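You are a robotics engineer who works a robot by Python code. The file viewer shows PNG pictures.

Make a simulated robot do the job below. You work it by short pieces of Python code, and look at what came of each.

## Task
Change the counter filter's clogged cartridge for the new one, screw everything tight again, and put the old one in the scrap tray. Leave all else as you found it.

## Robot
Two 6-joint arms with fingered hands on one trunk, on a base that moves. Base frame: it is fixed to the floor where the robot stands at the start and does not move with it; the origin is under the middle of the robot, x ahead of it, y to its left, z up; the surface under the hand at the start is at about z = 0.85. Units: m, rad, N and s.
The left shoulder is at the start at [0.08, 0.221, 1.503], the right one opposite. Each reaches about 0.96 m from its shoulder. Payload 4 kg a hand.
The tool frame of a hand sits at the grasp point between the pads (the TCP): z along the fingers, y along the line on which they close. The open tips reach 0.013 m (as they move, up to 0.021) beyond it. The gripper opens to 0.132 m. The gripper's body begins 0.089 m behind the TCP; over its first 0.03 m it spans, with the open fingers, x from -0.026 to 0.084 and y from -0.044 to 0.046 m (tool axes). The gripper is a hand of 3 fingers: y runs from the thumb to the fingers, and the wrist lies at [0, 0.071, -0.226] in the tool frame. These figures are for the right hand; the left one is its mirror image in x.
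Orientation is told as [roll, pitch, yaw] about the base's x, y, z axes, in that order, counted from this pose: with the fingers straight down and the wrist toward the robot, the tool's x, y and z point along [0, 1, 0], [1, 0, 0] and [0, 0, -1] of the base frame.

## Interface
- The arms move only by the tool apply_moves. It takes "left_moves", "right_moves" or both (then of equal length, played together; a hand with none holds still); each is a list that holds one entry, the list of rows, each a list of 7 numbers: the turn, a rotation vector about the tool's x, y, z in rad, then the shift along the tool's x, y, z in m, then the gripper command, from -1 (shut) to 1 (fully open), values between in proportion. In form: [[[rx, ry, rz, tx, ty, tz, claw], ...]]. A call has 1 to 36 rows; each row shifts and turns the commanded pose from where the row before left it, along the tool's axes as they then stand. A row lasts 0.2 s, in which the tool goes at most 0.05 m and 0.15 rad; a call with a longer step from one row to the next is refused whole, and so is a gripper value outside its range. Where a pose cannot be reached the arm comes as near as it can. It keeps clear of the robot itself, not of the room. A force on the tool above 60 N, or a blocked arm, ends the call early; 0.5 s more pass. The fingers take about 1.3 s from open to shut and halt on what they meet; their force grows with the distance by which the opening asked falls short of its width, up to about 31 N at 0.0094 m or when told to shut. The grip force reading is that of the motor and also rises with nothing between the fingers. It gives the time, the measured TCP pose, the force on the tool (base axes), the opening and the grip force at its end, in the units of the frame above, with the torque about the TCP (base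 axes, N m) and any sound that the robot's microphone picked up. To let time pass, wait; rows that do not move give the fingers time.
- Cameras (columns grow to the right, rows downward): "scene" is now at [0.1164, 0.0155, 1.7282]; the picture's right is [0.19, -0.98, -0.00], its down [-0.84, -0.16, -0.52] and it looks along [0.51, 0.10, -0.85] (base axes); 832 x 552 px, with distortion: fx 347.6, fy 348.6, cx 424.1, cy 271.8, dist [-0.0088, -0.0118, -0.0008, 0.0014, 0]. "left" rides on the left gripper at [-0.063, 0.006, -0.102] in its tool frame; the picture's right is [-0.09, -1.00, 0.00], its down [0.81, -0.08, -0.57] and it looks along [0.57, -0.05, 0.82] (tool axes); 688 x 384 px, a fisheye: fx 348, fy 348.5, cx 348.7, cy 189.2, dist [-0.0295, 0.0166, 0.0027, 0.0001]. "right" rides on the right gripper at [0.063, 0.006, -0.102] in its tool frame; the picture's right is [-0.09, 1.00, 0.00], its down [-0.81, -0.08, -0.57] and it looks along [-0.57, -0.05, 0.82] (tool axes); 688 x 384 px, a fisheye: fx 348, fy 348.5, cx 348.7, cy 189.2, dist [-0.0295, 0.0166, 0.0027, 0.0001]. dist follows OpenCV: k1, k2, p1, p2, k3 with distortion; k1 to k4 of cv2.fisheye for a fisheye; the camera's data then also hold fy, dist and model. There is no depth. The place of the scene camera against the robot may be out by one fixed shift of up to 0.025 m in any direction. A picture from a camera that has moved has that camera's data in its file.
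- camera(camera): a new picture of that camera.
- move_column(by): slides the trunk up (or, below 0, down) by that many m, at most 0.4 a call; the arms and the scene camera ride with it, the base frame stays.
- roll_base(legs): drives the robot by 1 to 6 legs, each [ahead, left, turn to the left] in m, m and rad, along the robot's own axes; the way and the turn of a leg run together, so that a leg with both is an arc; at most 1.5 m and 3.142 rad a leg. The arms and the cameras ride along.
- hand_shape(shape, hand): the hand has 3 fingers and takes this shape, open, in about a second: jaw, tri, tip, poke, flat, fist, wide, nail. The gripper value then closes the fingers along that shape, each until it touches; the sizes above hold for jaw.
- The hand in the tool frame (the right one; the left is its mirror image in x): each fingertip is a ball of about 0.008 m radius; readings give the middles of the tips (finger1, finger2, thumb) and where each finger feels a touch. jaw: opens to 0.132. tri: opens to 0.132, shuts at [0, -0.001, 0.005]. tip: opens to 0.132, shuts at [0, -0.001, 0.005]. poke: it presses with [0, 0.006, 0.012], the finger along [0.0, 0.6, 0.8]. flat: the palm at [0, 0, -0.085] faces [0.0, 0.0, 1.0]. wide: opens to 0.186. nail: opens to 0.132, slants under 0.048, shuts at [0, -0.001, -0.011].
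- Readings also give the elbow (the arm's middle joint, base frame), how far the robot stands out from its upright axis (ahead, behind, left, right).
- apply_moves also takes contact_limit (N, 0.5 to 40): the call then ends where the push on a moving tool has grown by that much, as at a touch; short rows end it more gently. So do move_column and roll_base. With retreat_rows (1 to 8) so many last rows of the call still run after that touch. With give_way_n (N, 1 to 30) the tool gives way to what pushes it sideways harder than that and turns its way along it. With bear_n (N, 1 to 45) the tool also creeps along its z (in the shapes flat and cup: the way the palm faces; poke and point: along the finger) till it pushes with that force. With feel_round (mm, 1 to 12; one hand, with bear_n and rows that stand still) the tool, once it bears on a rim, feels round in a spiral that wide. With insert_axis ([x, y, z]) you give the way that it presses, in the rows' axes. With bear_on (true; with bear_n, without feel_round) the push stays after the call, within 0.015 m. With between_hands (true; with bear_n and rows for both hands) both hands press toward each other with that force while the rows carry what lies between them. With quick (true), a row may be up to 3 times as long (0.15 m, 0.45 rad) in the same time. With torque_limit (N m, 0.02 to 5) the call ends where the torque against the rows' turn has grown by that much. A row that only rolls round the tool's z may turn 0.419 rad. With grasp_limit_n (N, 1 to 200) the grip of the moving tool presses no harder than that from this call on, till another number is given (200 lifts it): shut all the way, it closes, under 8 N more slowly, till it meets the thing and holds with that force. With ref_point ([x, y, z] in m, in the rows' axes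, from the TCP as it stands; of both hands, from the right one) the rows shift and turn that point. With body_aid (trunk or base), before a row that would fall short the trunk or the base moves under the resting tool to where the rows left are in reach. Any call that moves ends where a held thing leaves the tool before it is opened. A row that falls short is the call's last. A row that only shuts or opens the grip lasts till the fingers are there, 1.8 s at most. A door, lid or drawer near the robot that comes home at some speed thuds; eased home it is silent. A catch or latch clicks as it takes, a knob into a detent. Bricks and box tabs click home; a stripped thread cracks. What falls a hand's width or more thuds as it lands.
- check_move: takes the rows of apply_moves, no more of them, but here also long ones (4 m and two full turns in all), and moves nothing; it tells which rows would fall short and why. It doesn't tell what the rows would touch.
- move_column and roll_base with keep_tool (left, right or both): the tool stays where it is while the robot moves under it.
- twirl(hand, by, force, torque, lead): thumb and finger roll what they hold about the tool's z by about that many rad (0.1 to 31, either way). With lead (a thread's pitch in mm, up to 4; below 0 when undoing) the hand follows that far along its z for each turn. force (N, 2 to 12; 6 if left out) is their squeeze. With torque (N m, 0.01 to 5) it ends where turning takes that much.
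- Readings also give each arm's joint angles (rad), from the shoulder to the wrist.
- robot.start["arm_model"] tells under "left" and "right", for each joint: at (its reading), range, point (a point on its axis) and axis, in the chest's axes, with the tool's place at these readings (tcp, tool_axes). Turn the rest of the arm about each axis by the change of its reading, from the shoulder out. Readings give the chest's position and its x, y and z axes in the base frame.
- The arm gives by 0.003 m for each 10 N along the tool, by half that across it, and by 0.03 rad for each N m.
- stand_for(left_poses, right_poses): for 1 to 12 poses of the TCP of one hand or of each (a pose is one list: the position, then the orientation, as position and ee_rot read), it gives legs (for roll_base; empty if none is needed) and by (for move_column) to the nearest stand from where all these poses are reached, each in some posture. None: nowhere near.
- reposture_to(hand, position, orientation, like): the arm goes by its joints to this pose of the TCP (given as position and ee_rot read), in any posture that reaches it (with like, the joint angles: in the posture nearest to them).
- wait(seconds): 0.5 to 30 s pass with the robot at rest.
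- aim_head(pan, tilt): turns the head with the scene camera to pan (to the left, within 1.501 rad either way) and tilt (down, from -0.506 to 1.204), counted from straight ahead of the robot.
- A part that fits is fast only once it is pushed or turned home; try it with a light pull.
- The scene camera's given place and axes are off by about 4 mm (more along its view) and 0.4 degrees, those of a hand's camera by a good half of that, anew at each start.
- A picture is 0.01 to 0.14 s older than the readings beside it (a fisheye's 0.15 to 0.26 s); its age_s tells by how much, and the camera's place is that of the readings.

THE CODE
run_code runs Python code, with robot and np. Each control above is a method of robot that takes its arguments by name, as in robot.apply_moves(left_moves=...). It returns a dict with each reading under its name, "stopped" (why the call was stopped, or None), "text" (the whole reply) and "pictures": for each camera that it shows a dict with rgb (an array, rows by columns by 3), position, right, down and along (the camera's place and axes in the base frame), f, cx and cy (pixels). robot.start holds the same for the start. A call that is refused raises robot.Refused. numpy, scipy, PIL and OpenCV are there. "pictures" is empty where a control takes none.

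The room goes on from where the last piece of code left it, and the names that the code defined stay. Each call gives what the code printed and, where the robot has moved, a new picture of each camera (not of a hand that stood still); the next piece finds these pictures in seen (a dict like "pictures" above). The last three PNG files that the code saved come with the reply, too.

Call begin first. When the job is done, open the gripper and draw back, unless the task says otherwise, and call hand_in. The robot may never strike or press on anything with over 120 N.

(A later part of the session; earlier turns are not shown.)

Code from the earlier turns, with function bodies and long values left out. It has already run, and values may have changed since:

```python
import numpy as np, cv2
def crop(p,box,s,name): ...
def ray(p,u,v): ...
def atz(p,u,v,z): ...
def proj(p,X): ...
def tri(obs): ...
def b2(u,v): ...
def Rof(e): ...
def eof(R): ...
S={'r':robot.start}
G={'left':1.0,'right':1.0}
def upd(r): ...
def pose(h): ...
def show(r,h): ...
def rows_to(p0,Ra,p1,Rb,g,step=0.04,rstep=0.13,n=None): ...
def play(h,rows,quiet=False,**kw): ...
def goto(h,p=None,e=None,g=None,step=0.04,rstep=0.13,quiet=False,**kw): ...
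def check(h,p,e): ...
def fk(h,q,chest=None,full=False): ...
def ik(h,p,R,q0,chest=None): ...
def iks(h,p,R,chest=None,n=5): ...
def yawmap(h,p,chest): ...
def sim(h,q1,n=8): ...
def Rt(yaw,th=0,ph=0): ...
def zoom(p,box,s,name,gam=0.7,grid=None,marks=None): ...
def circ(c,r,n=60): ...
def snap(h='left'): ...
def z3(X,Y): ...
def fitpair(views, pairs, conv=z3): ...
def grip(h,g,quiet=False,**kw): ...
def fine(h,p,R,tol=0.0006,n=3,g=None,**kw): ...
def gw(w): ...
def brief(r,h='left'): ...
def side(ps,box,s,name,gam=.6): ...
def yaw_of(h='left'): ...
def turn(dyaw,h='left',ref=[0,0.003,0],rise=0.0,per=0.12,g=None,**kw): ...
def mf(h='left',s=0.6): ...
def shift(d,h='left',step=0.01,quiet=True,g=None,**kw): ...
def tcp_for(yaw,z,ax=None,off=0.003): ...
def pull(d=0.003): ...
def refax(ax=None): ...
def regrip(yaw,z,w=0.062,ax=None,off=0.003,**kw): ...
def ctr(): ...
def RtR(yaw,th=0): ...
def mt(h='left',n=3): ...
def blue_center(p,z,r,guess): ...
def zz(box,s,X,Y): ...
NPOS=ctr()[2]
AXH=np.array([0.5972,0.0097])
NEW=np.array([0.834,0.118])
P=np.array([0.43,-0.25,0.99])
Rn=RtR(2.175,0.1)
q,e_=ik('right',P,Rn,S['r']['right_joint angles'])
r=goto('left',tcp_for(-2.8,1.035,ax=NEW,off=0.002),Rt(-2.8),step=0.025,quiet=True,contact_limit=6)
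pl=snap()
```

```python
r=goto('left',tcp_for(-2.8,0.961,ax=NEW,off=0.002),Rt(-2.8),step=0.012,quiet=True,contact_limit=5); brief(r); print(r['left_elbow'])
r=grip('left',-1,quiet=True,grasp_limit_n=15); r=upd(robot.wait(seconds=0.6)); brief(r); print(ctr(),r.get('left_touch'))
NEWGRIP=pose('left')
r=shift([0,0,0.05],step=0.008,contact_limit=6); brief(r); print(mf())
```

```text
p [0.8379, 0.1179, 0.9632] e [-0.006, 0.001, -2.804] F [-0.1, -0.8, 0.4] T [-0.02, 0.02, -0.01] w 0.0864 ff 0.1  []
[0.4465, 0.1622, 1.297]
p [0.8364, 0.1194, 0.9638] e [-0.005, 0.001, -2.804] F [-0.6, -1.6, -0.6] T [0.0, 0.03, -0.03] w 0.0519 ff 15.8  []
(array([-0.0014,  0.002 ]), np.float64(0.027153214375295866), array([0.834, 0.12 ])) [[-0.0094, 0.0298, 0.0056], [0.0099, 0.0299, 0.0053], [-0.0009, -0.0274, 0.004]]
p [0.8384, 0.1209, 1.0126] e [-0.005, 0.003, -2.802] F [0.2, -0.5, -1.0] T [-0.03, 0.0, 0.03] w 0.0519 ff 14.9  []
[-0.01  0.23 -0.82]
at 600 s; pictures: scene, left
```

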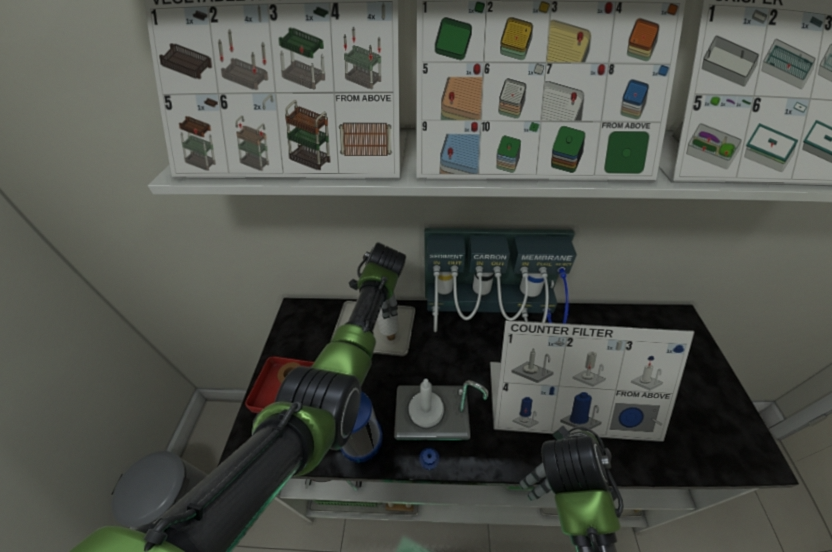

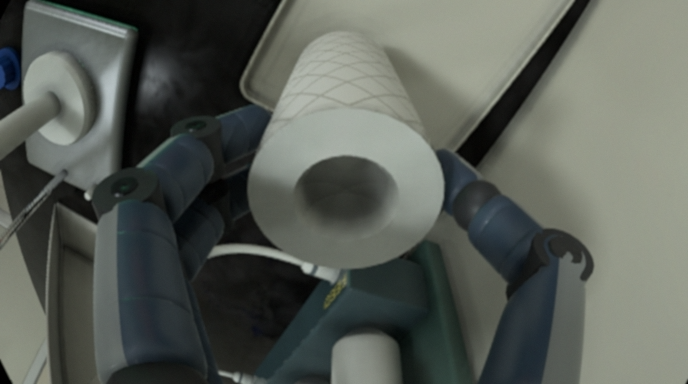

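```python
r=goto('left',[0.76,0.11,1.08],Rt(-2.8),step=0.02,quiet=True); brief(r)
r=upd(robot.roll_base(legs=[[-0.08,0,0.004]])); print(r['robot x, y, heading'],r['stopped']); brief(r)
r=upd(robot.move_column(by=0.047)); print(r['chest position'],r['stopped']); brief(r)
r=goto('left',[0.66,0.08,1.17],Rt(-2.7),step=0.02,quiet=True); brief(r)
r=goto('right',[0.43,-0.16,0.99],RtR(2.2,0.3),quiet=True); brief(r,'right')
r=goto('right',[0.46,-0.13,0.985],RtR(2.25,0.7),quiet=True); brief(r,'right')
r=goto('left',tcp_for(-2.7,1.16,off=0.002),Rt(-2.7),step=0.02,quiet=True); brief(r)
pr=snap('right'); zoom(pr,(300,200,460,384),5,'a.png')
```

```text
p [0.7567, 0.1077, 1.0801] e [0.004, 0.004, -2.796] F [0.5, 0.3, -0.4] T [0.0, -0.03, 0.01] w 0.0519 ff 14.9  []
[-0.0036, 0.0035, 0.008] None
p [0.676, 0.113, 1.077] e [0.004, 0.0, -2.793] F [-0.5, 0.0, -1.1] T [0.01, 0.01, 0.01] w 0.0519 ff 15.0  []
[0.002, -0.0002, 1.579] None
p [0.6757, 0.1104, 1.1255] e [0.004, 0.002, -2.793] F [-0.1, -0.2, -0.6] T [0.01, -0.04, 0.01] w 0.0519 ff 15.3  []
p [0.6582, 0.0828, 1.1692] e [0.004, 0.001, -2.697] F [0.2, 0.2, -0.7] T [-0.01, 0.01, 0.01] w 0.0519 ff 14.9  []
p [0.4308, -0.1597, 0.9905] e [-0.302, -0.001, 2.2] F [0.1, 0.1, -0.1] T [-0.01, 0.0, 0.0] w 0.1319 ff 0.1  []
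p [0.4575, -0.1319, 0.9856] e [-0.696, 0.004, 2.255] F [0.0, 0.0, 0.7] T [0.04, 0.0, -0.03] w 0.1319 ff 0.0  []
p [0.5999, 0.0093, 1.1601] e [-0.003, -0.003, -2.699] F [0.2, 0.5, -0.3] T [-0.01, 0.0, 0.0] w 0.0519 ff 14.3  []
at 611 s; pictures: scene, right, left, a.png
```

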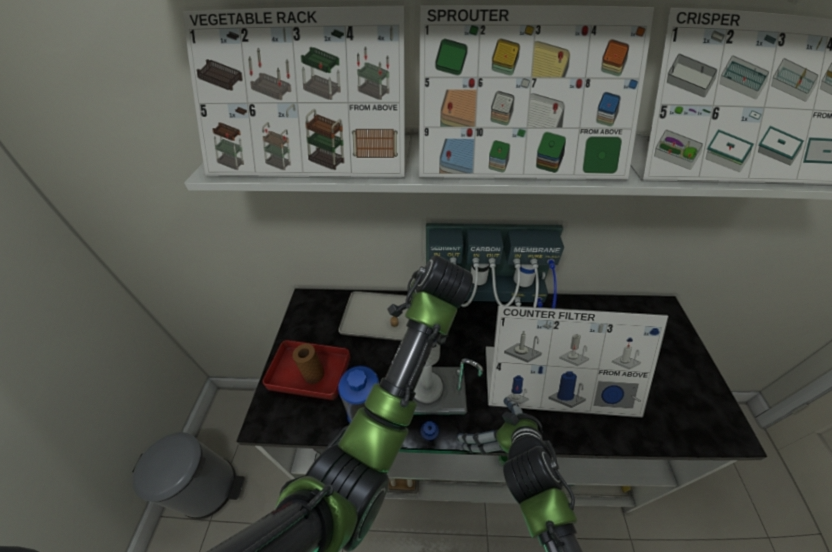

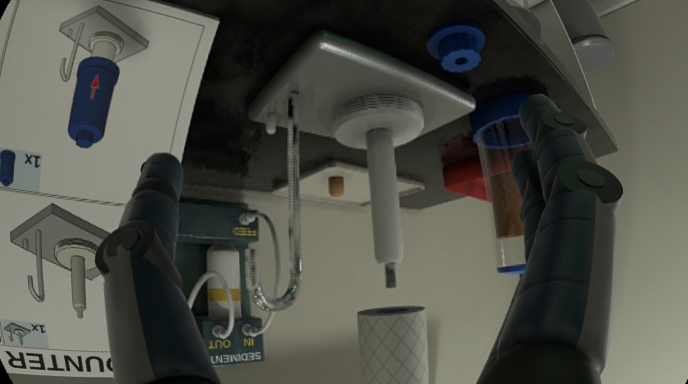

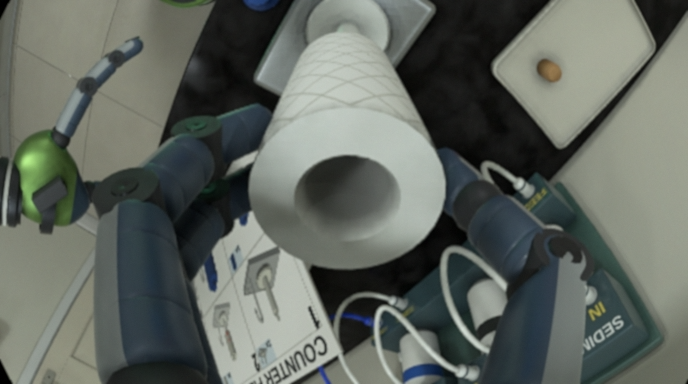

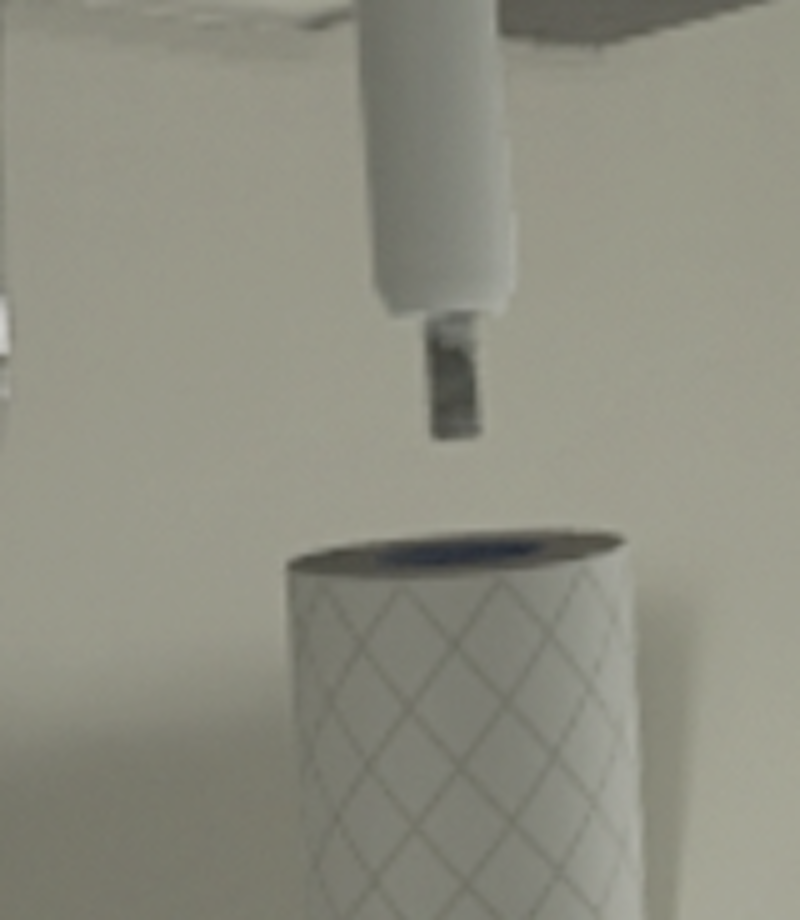

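```python
pl=snap()
zoom(pl,(490,20,610,120),8,'a.png')
zoom(pr,(290,150,400,220),9,'b.png')
print(tri([(pl,549,70),(pr,336,186)]))
for P,Rn in [([0.54,-0.04,1.20],Rt(-2.9,0,-0.3)),([0.55,-0.03,1.18],Rt(-2.9,0,-0.4))]:
    print(Rn[:,2],ik('left',np.array(P),Rn,S['r']['left_joint angles']))
for P,Rn in [([0.48,-0.12,0.94],RtR(2.25,1.05))]:
    q,e_=ik('right',np.array(P),Rn,S['r']['right_joint angles']); print(q,e_,fk('right',q,full=True)[2][3]); check('right',np.array(P),Rn)
```

```text
(array([0.8389, 0.1187, 0.8617]), [0.001777943441785687, 0.0017779434417857158])
[-0.2869 -0.0707 -0.9553] (array([-0.5174,  0.5439,  0.    ,  1.6144, -0.2784, -1.8514, -2.5067]), 1.4959175768334366e-08)
[-0.3781 -0.0932 -0.9211] (array([-0.4637,  0.5736,  0.    ,  1.4949, -0.1959, -1.8341, -2.5149]), 1.7645783245086573e-08)
[-0.1531 -0.3579  0.      1.5479 -1.4725 -0.2302 -0.3586] 1.2526410481862853e-14 [-0.0166 -0.2358  1.214 ]
every row is in reach
right fingertips at the last pose, as now bent (base frame): [[0.434, -0.062, 0.926], [0.443, -0.054, 0.947], [0.532, -0.175, 0.937]]
at 611 s; pictures: scene, a.png, b.png
```

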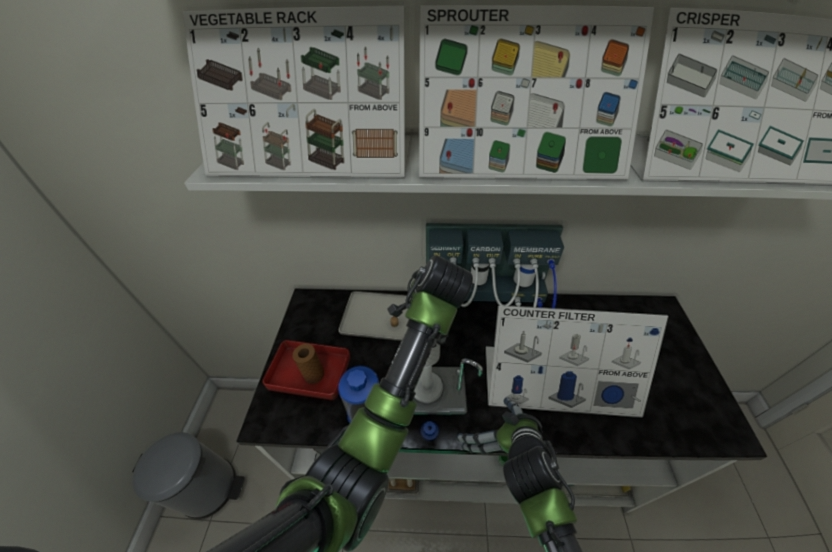

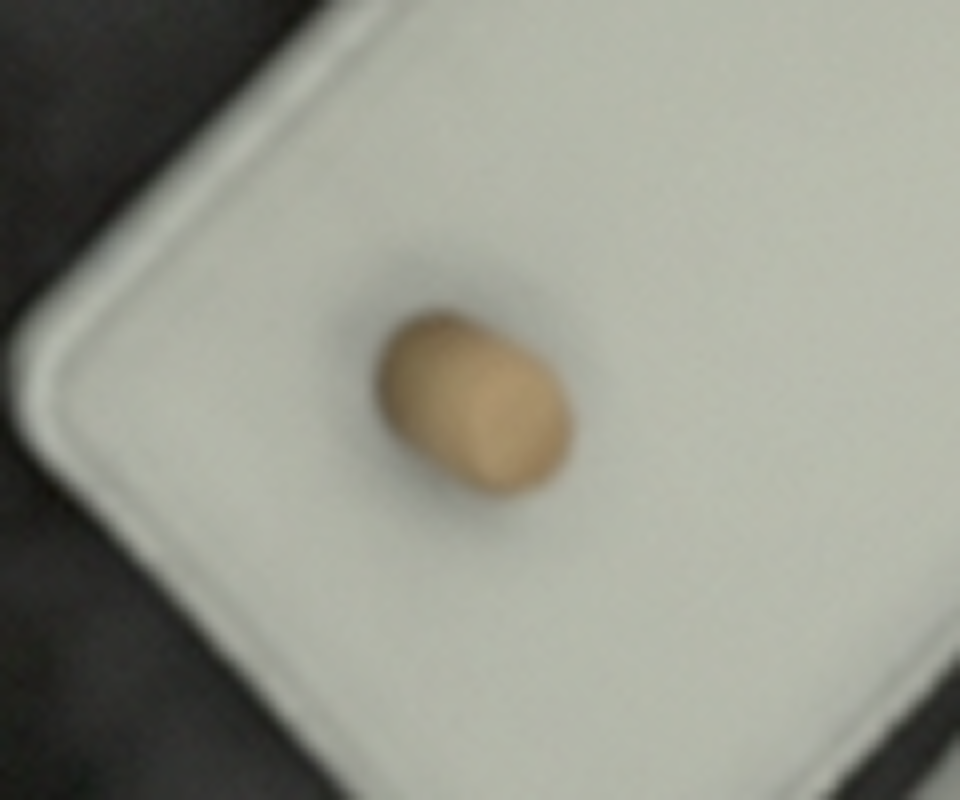

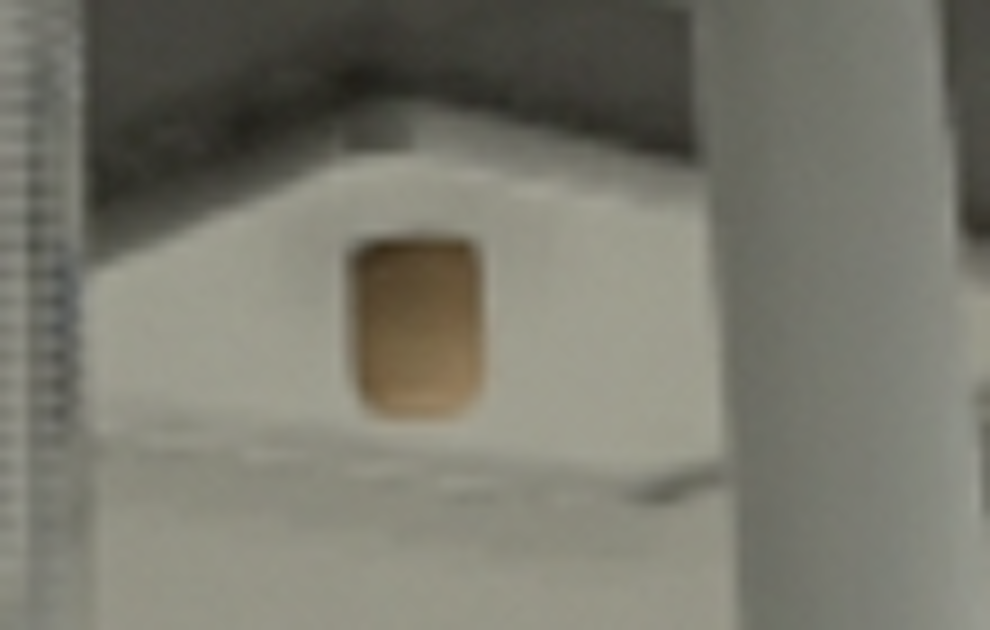

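```python
r=goto('left',[0.56,-0.01,1.165],Rt(-2.7),step=0.02,quiet=True)
r=goto('left',[0.56,-0.01,1.15],Rt(-2.7,0,-0.5),step=0.02,rstep=0.1,quiet=True); brief(r)
pr2=snap('right'); zoom(pr2,(330,230,530,384),5,'a.png',gam=0.55)
```

```text
p [0.5602, -0.0122, 1.1507] e [0.003, -0.496, -2.699] F [-1.5, 0.1, -1.0] T [0.02, 0.02, -0.01] w 0.052 ff 15.7  []
at 615 s; pictures: scene, left, a.png
```

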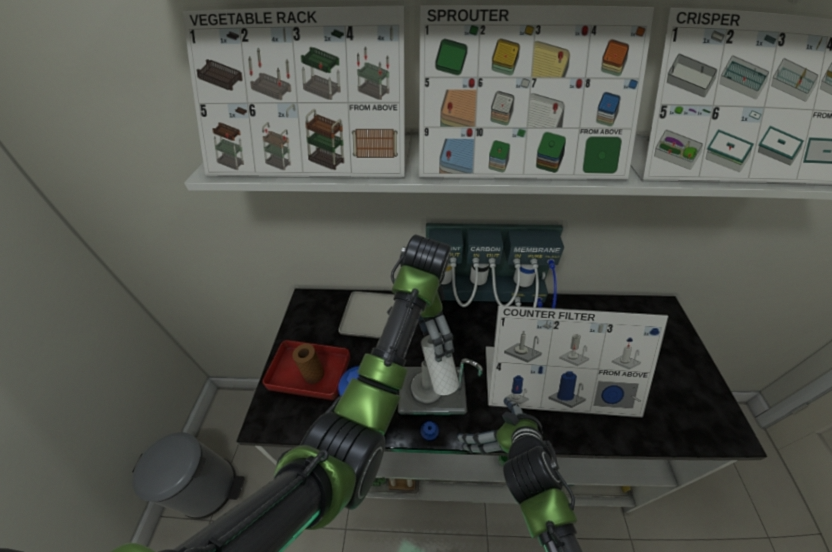

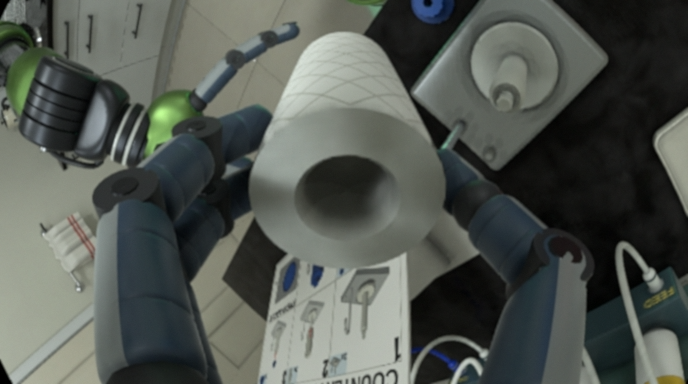

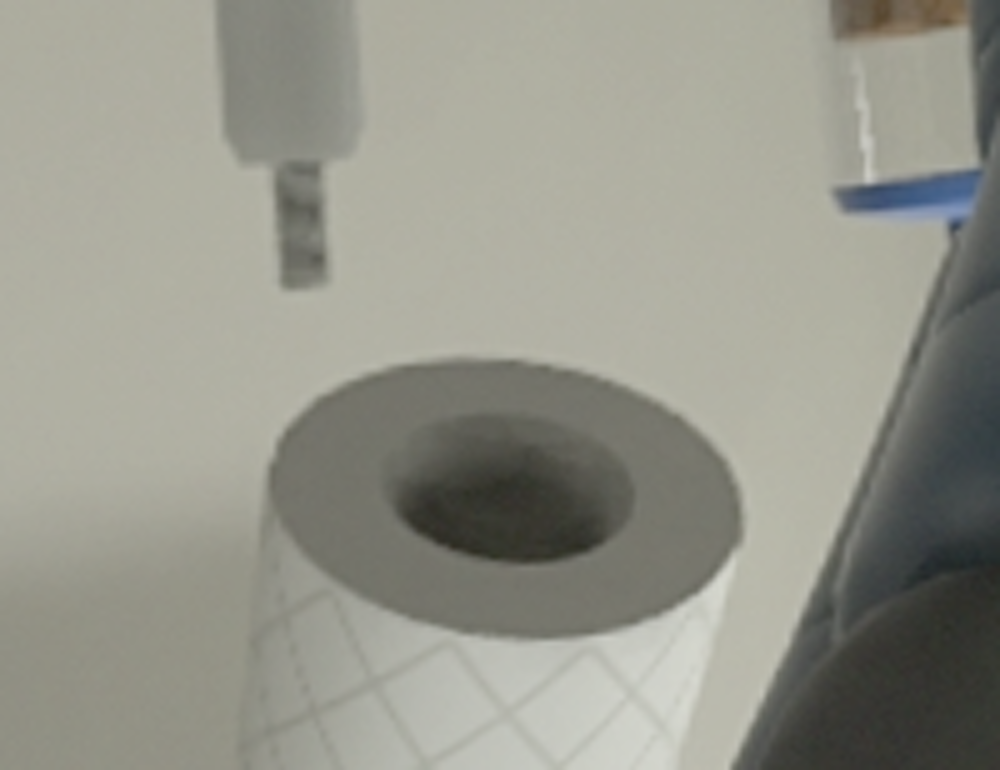

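```python
pl=snap()
zoom(pl,(460,10,570,130),7,'b.png',marks=[circ([*AXH,1.033],0.0045,20),circ([*AXH,0.888],0.043)])
r=goto('left',[0.57,0.0,1.165],Rt(-2.7),step=0.02,rstep=0.1,quiet=True)
p_,R_=pose('left'); off=(R_@np.array([-0.0014,0.002,0]))[:2]
r=goto('left',np.r_[AXH-off,1.155],Rt(-2.7),step=0.01,quiet=True); brief(r); print(ctr())
pr=snap('right'); zoom(pr,(330,230,460,384),6,'a.png')
```

```text
p [0.6002, 0.0103, 1.1522] e [-0.006, -0.001, -2.703] F [0.4, -0.6, -0.3] T [-0.01, 0.01, 0.0] w 0.052 ff 14.4  []
(array([-0.0011,  0.0018]), np.float64(0.02690724795963921), array([0.5981, 0.0105]))
at 619 s; pictures: scene, left, b.png, a.png
```

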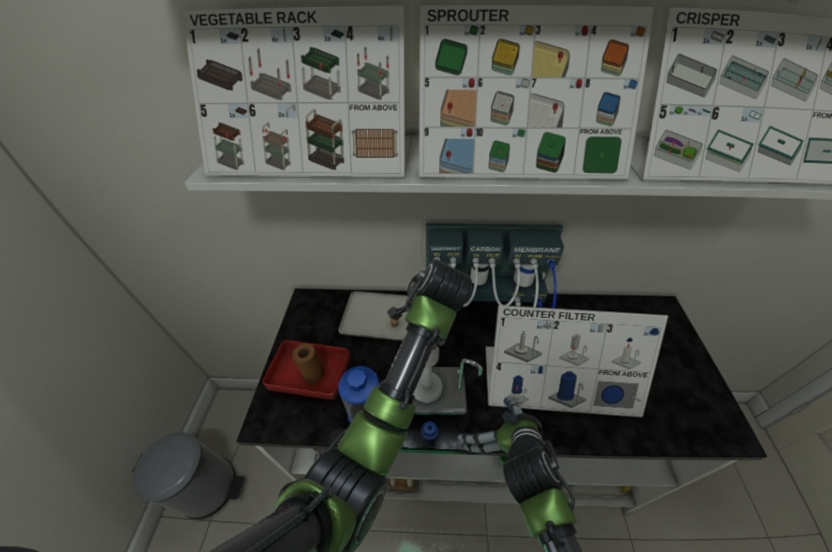

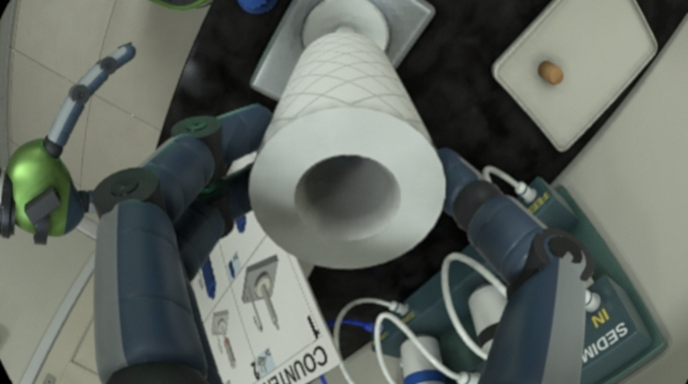

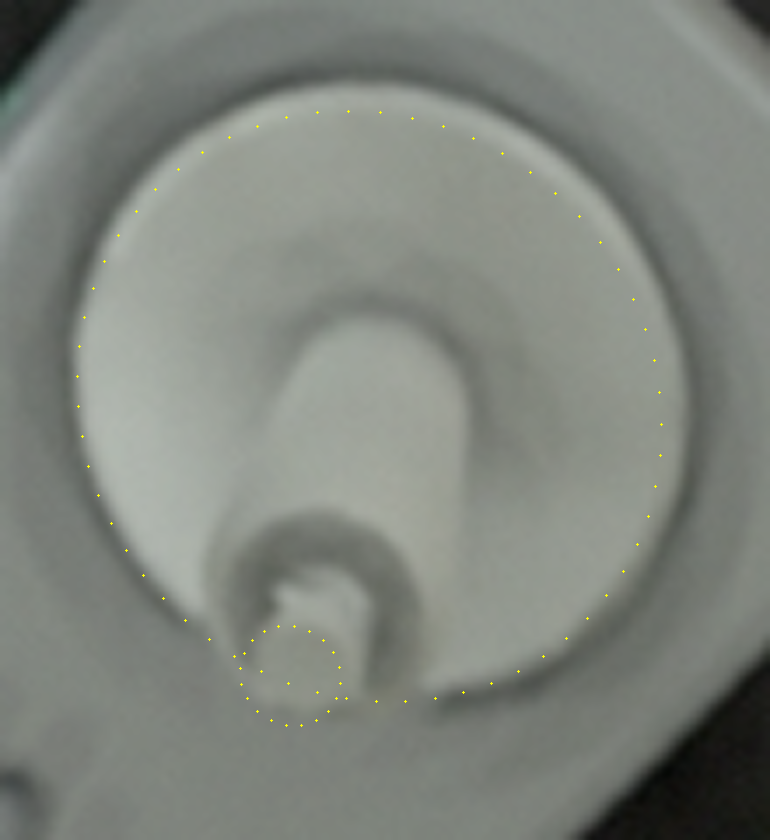

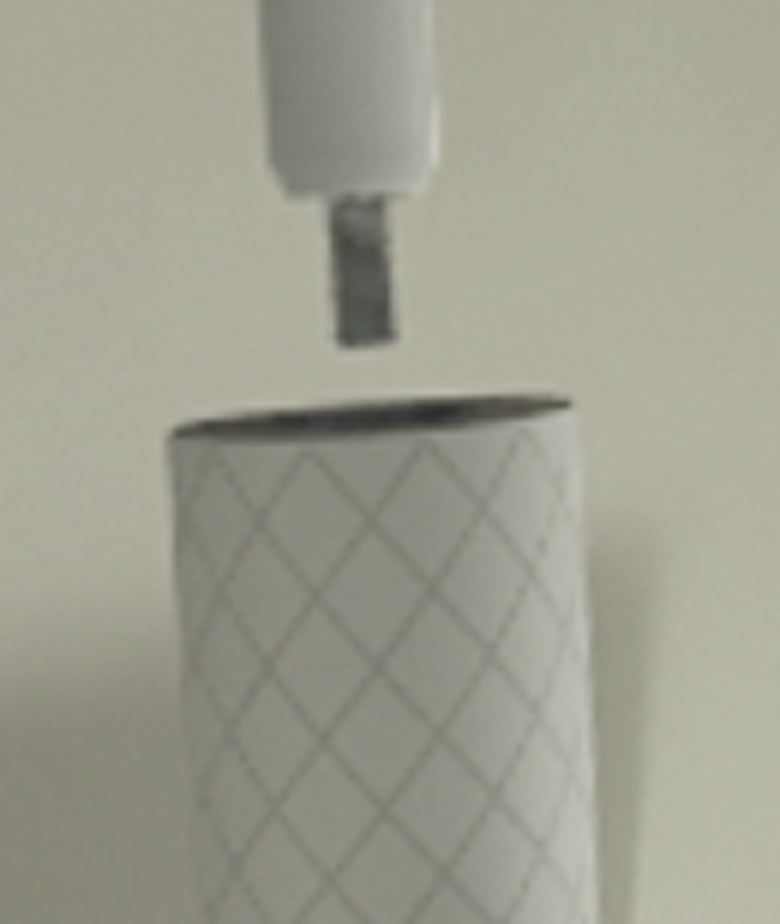

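```python
r=shift([0,0,-0.05],step=0.004,contact_limit=3); brief(r); print(mf())
if not r['stopped']:
    r=shift([0,0,-0.09],step=0.005,contact_limit=3.5); brief(r); print(mf())
if not r['stopped']:
    r=shift([0,0,-0.025],step=0.0015,contact_limit=3); brief(r); print(mf())
pr=snap('right'); zoom(pr,(280,60,480,384),3,'a.png')
```

```text
p [0.6005, 0.0089, 1.1033] e [-0.006, 0.001, -2.703] F [-0.7, -0.7, -0.5] T [0.02, -0.05, -0.01] w 0.052 ff 15.2  []
[ 0.32  0.02 -0.65]
p [0.5983, 0.0093, 1.0142] e [-0.006, 0.002, -2.703] F [-1.5, 1.1, 1.0] T [0.01, -0.04, 0.01] w 0.052 ff 14.7  []
[-1.19  0.74 -0.4 ]
position [0.5991, 0.0105, 0.9963] | ee_rot [-0.006, 0.004, -2.703] | force [0.0, -0.3, 0.5] | wrist_torque [0.03, -0.03, -0.01] | width 0.0521 | finger_force 14.7 | touch [[-0.0104, 0.0291, 0.0049], [0.0094, 0.0288, 0.005], [-0.0012, -0.0282, 0.004]] | joint angles [-0.494, 0.374, 0.0, 1.246, -0.586, -1.216, -2.124] | stopped: stopped in row 14 (left hand): the force on the tool changed by as much as was asked; the commanded pose now lies on the row's line, as far along as the tool got
   > left joints allow a turn about the tool's z of: [0.698, -1.745]
   > stopped in row 14 (left hand): the force on the tool changed by as much as was asked; the commanded pose now lies on the row's line, as far along as the tool got
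p [0.5991, 0.0105, 0.9963] e [-0.006, 0.004, -2.703] F [0.0, -0.3, 0.5] T [0.03, -0.03, -0.01] w 0.0521 ff 14.7 stopped in row 14 (left hand): the force on the tool changed by as much as was asked; the commanded pose now lies on the row's line, as far along as the tool got []
[-0.78 -0.18  0.06]
at 631 s; pictures: scene, left, a.png
```

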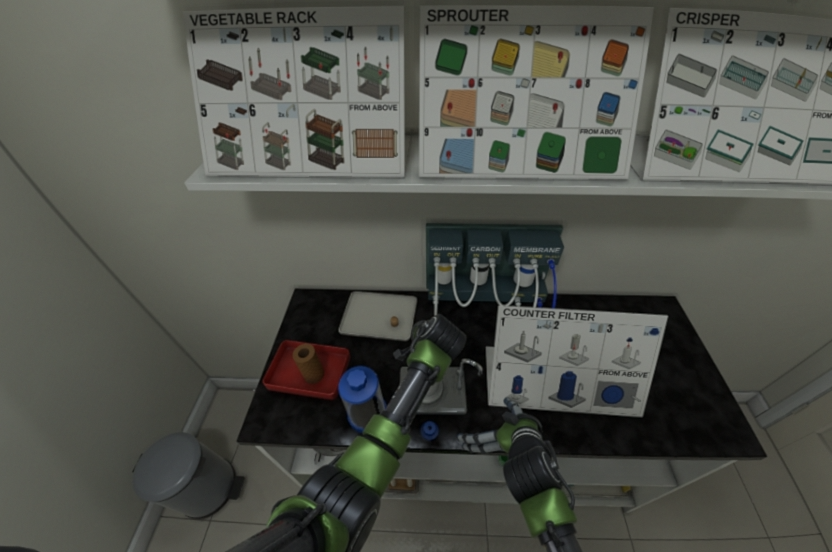

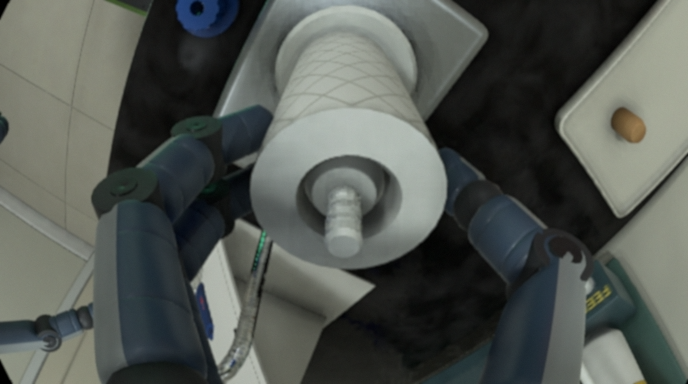

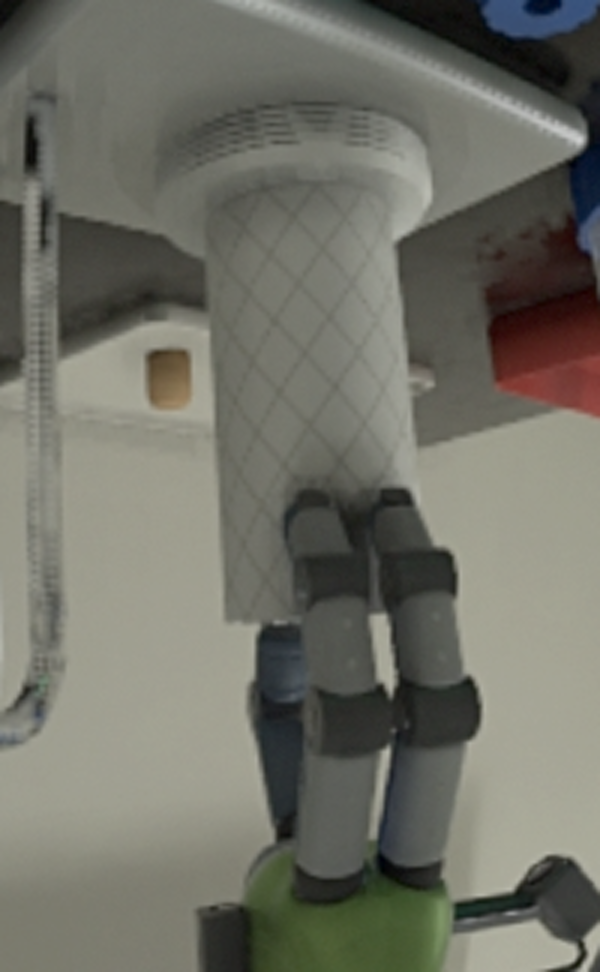

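```python
r=grip('left',gw(0.085),quiet=True)
r=shift([0,0,0.07],step=0.015); brief(r)
pS_a=snap(); pR_new=snap('right')
zoom(pS_a,(280,50,420,190),6,'a.png',marks=[circ([*AXH,1.033],0.0045,20),circ([*AXH,1.0127],0.03)])
zoom(pR_new,(330,230,460,330),6,'b.png',marks=[circ([*AXH,1.033],0.0045,20),circ([*AXH,1.0127],0.03)])
RPOSE=pose('right')
r=goto('right',[0.42,-0.20,0.98],RtR(2.25,0.55),quiet=True); brief(r,'right')
r=shift([0,0,0.02])
upd(robot.hand_shape(shape='tip',hand='left')); G['left']=1.0
r=goto('left',tcp_for(-2.4,1.08,ax=NPOS,off=0.002),Rt(-2.4),g=gw(0.048),step=0.025,quiet=True); brief(r)
r=goto('left',tcp_for(-2.4,0.915,ax=NPOS,off=0.002),Rt(-2.4),step=0.025,quiet=True); brief(r)
pl=snap()
zoom(pl,(280,50,420,190),6,'c.png',marks=[circ([*NPOS,0.871],0.0155),circ([*NPOS,0.871],0.005,20),circ([*NPOS,0.853],0.0235)])
```

```text
p [0.5995, 0.0092, 1.0662] e [-0.007, 0.001, -2.702] F [0.4, 0.9, -0.2] T [-0.01, -0.03, -0.01] w 0.0837 ff 0.1  []
p [0.4214, -0.1974, 0.9803] e [-0.55, -0.003, 2.248] F [0.1, 0.4, -2.0] T [0.02, -0.01, 0.03] w 0.1319 ff 0.1  []
p [0.4844, 0.0045, 1.0823] e [0.0, 0.002, -2.395] F [-0.3, 0.8, -0.2] T [0.01, -0.04, 0.0] w 0.05 ff 1.4  []
p [0.4856, 0.0063, 0.9159] e [-0.001, -0.003, -2.403] F [0.1, -0.3, 1.0] T [0.01, 0.03, -0.01] w 0.0483 ff 0.0  []
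at 643 s; pictures: scene, right, left, a.png, b.png, c.png
```

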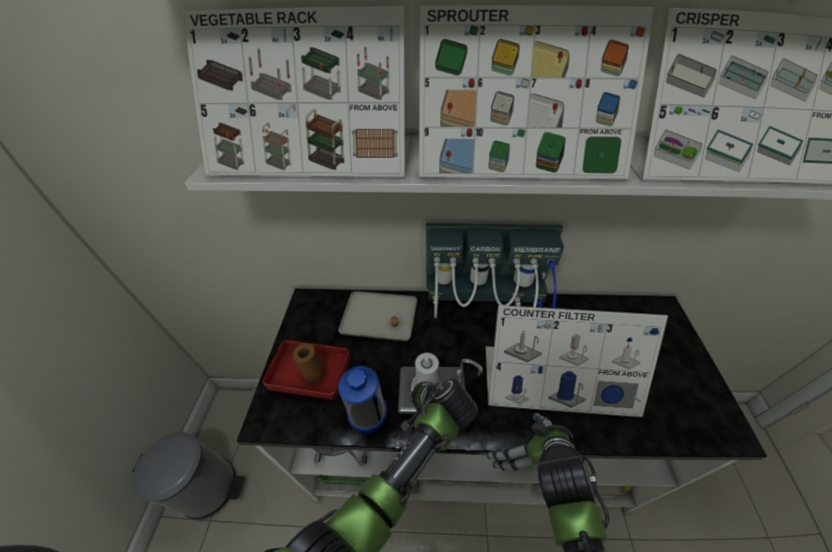

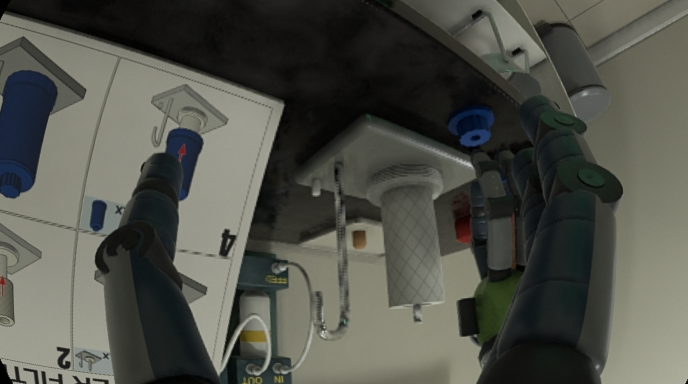

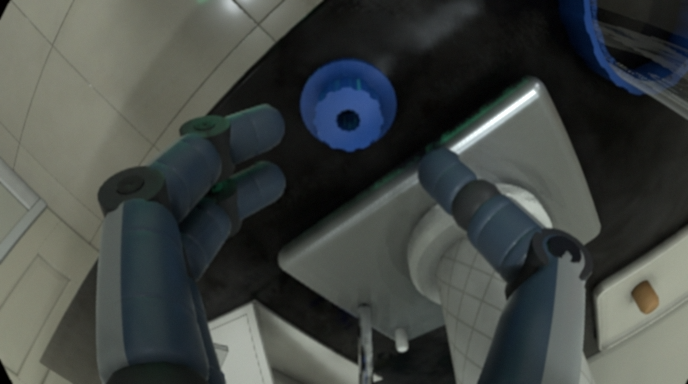

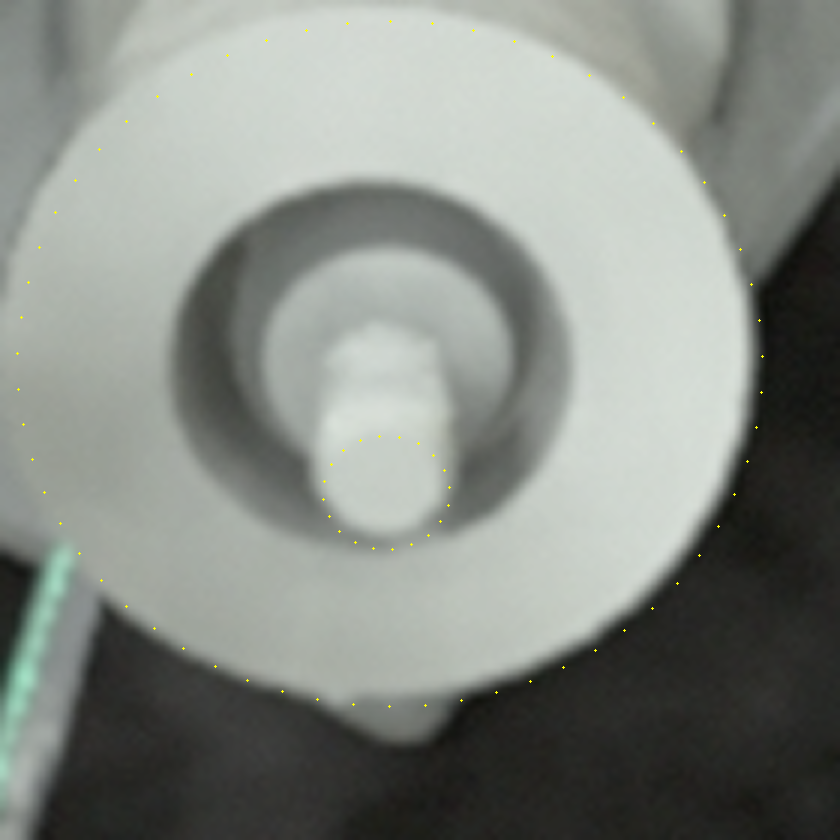

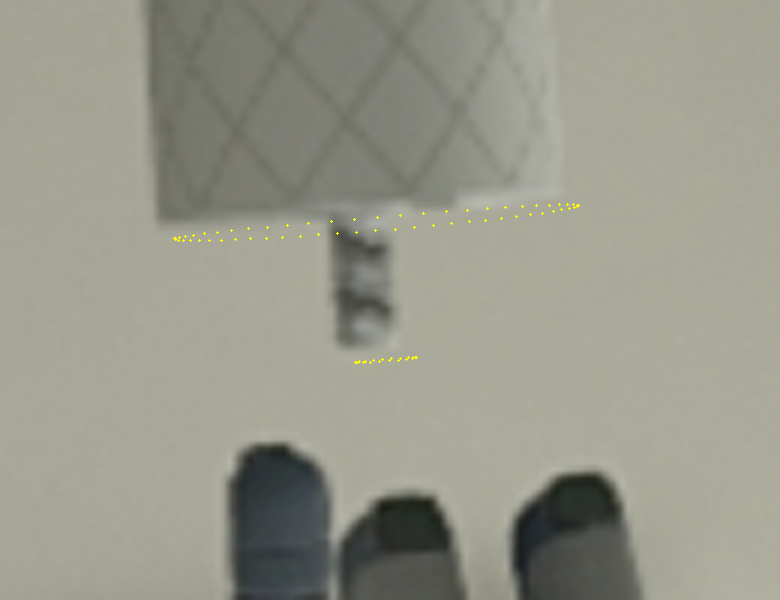

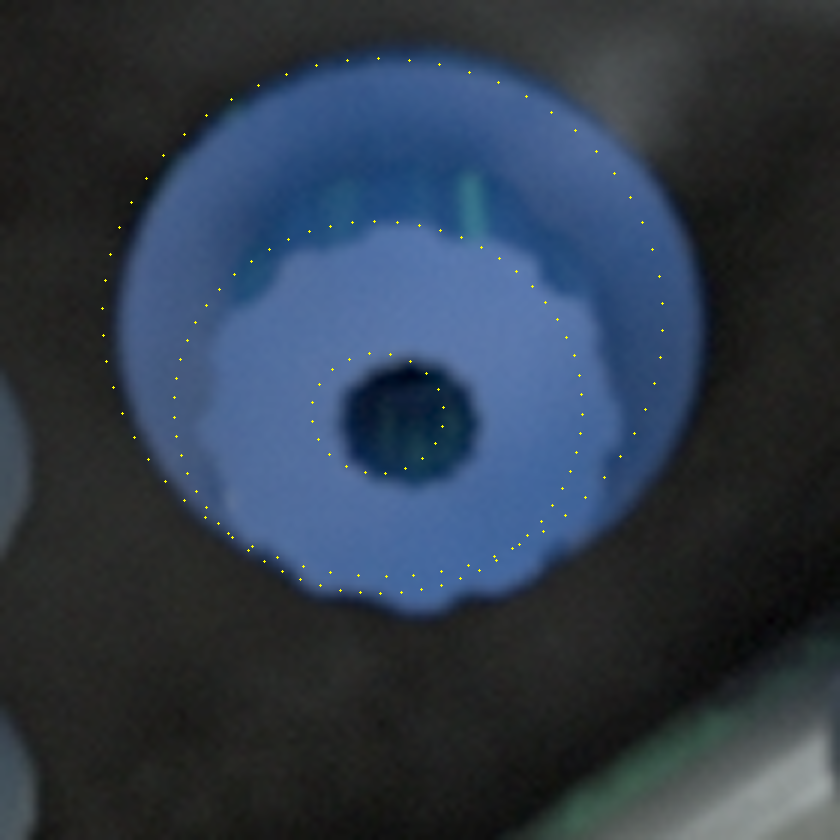

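```python
N2=atz(pl,*zz((280,50),6,410,424),0.871)[:2]; print(N2)
print('stud',atz(pS_a,*zz((280,50),6,384,472),1.032))
r=goto('left',tcp_for(-2.4,0.8735,ax=N2,off=0.002),Rt(-2.4),step=0.008,quiet=True,contact_limit=4); brief(r)
r=grip('left',-1,quiet=True,grasp_limit_n=12); r=upd(robot.wait(seconds=0.8)); brief(r); print(ctr(),r.get('left_touch'))
NUTGRIP=pose('left')
r=shift([0,0,0.03],step=0.008); brief(r)
r=goto('left',[0.487,0.005,1.08],Rt(-2.4),step=0.025,quiet=True)
r=goto('right',RPOSE[0],RPOSE[1],quiet=True)
m=ctr()[0]; yw=-2.0; off=(Rt(yw)@np.r_[m,0])[:2]
r=goto('left',np.r_[AXH-off,1.075],Rt(yw),step=0.02,quiet=True); brief(r); print(ctr())
pl=snap(); pr=snap('right')
zoom(pl,(280,70,420,210),6,'a.png'); zoom(pr,(330,240,460,350),6,'b.png')
```

```text
[0.4857 0.0047]
stud [0.5965 0.0106 1.032 ]
p [0.4873, 0.0042, 0.8719] e [-0.001, -0.003, -2.403] F [0.4, -0.6, -0.5] T [0.0, 0.03, 0.02] w 0.0483 ff 0.1  []
p [0.4873, 0.0039, 0.8718] e [-0.001, -0.003, -2.403] F [0.0, 0.3, -0.1] T [0.0, 0.02, 0.01] w 0.0243 ff 11.6  []
(array([-0.0012,  0.001 ]), np.float64(0.013396613797358105), array([0.4857, 0.0041])) [[-0.0074, 0.015, 0.0056], [0.0062, 0.0141, 0.0051], [-0.0001, -0.0137, 0.0029]]
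p [0.4884, 0.0033, 0.902] e [-0.001, -0.003, -2.403] F [0.4, 0.8, -0.6] T [-0.01, -0.04, -0.03] w 0.0243 ff 12.1  []
p [0.5972, 0.011, 1.075] e [-0.004, 0.004, -2.004] F [-0.3, 0.4, -0.5] T [0.01, 0.0, 0.0] w 0.0243 ff 12.5  []
(array([-0.0012,  0.001 ]), np.float64(0.013396613797358105), array([0.5956, 0.0106]))
at 655 s; pictures: scene, right, left, a.png, b.png
```

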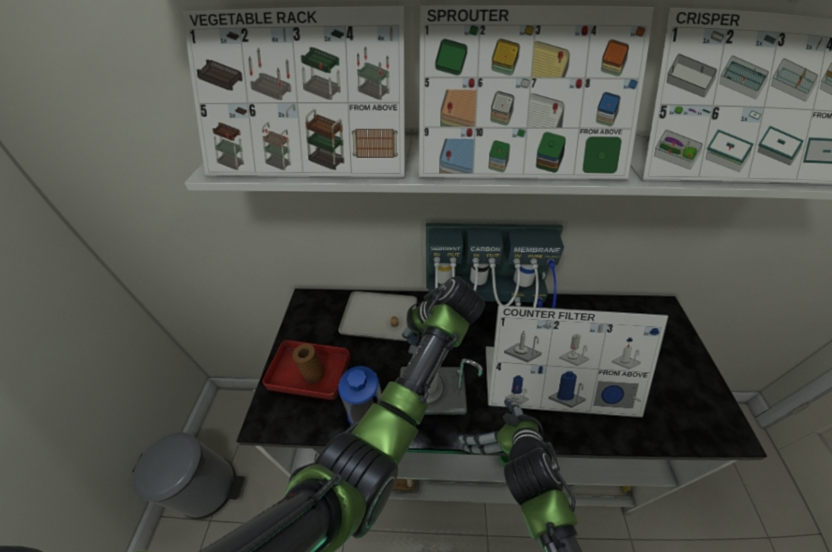

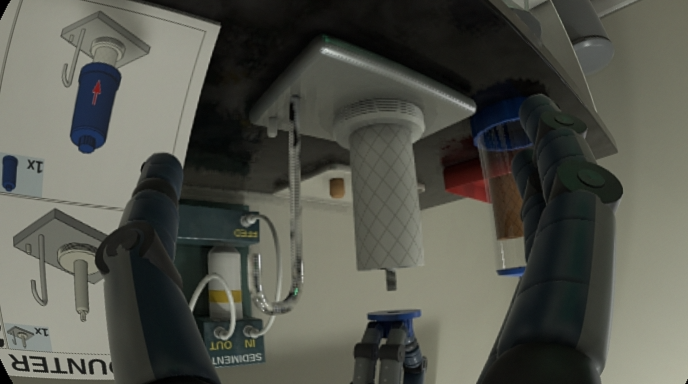

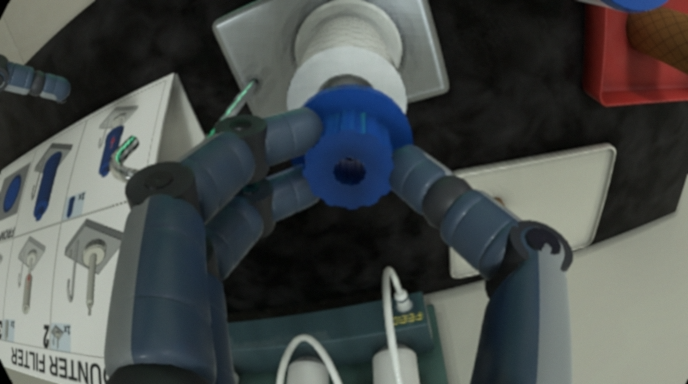

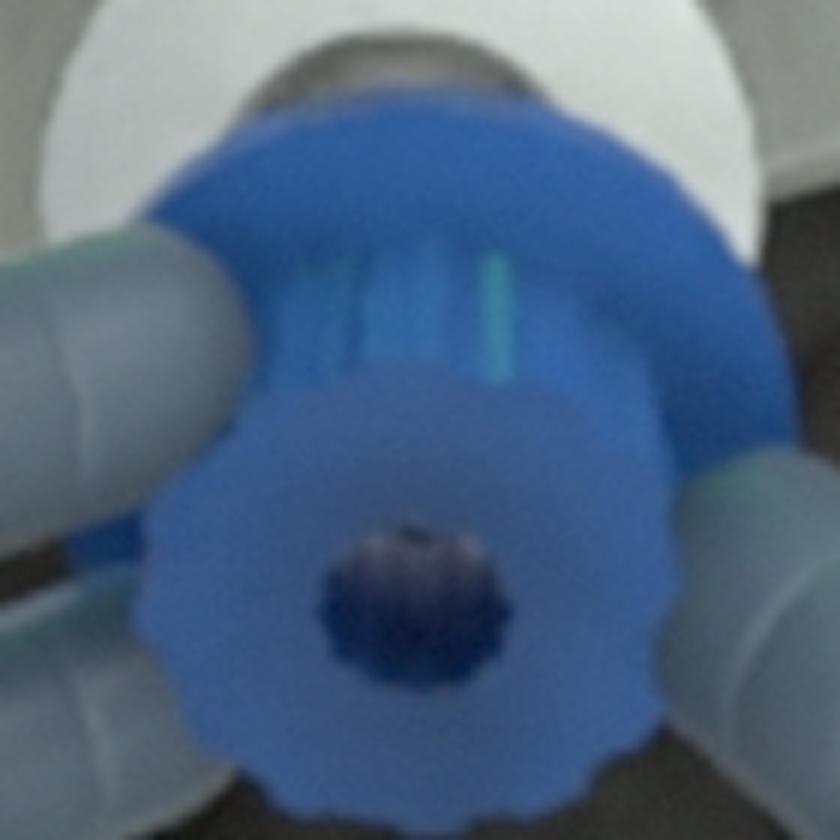

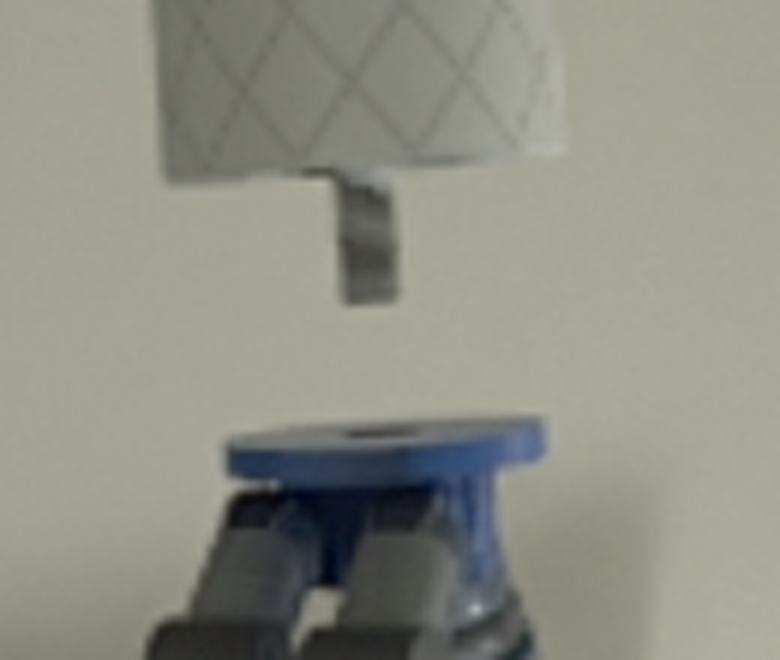

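```python
p_,R_=pose('left')
print('nut by left cam',atz(pl,*zz((280,70),6,417,608),p_[2]-0.0012))
r=shift([0.0010,-0.0006,-0.016],step=0.004,contact_limit=2); brief(r)
pl=snap(); pr=snap('right'); p_,R_=pose('left')
print('nut by left cam',atz(pl,*zz((280,70),6,417,608),p_[2]-0.0012), ctr())
zoom(pr,(350,255,440,335),10,'b.png')
```

```text
nut by left cam [0.5975 0.011  1.0738]
p [0.5985, 0.0094, 1.0606] e [-0.002, 0.002, -2.004] F [-0.5, 0.4, -0.7] T [-0.01, -0.01, -0.02] w 0.0243 ff 11.9  []
nut by left cam [0.5996 0.01   1.0594] (array([-0.0012,  0.001 ]), np.float64(0.013396613797358105), array([0.5969, 0.009 ]))
at 657 s; pictures: scene, left, b.png
```

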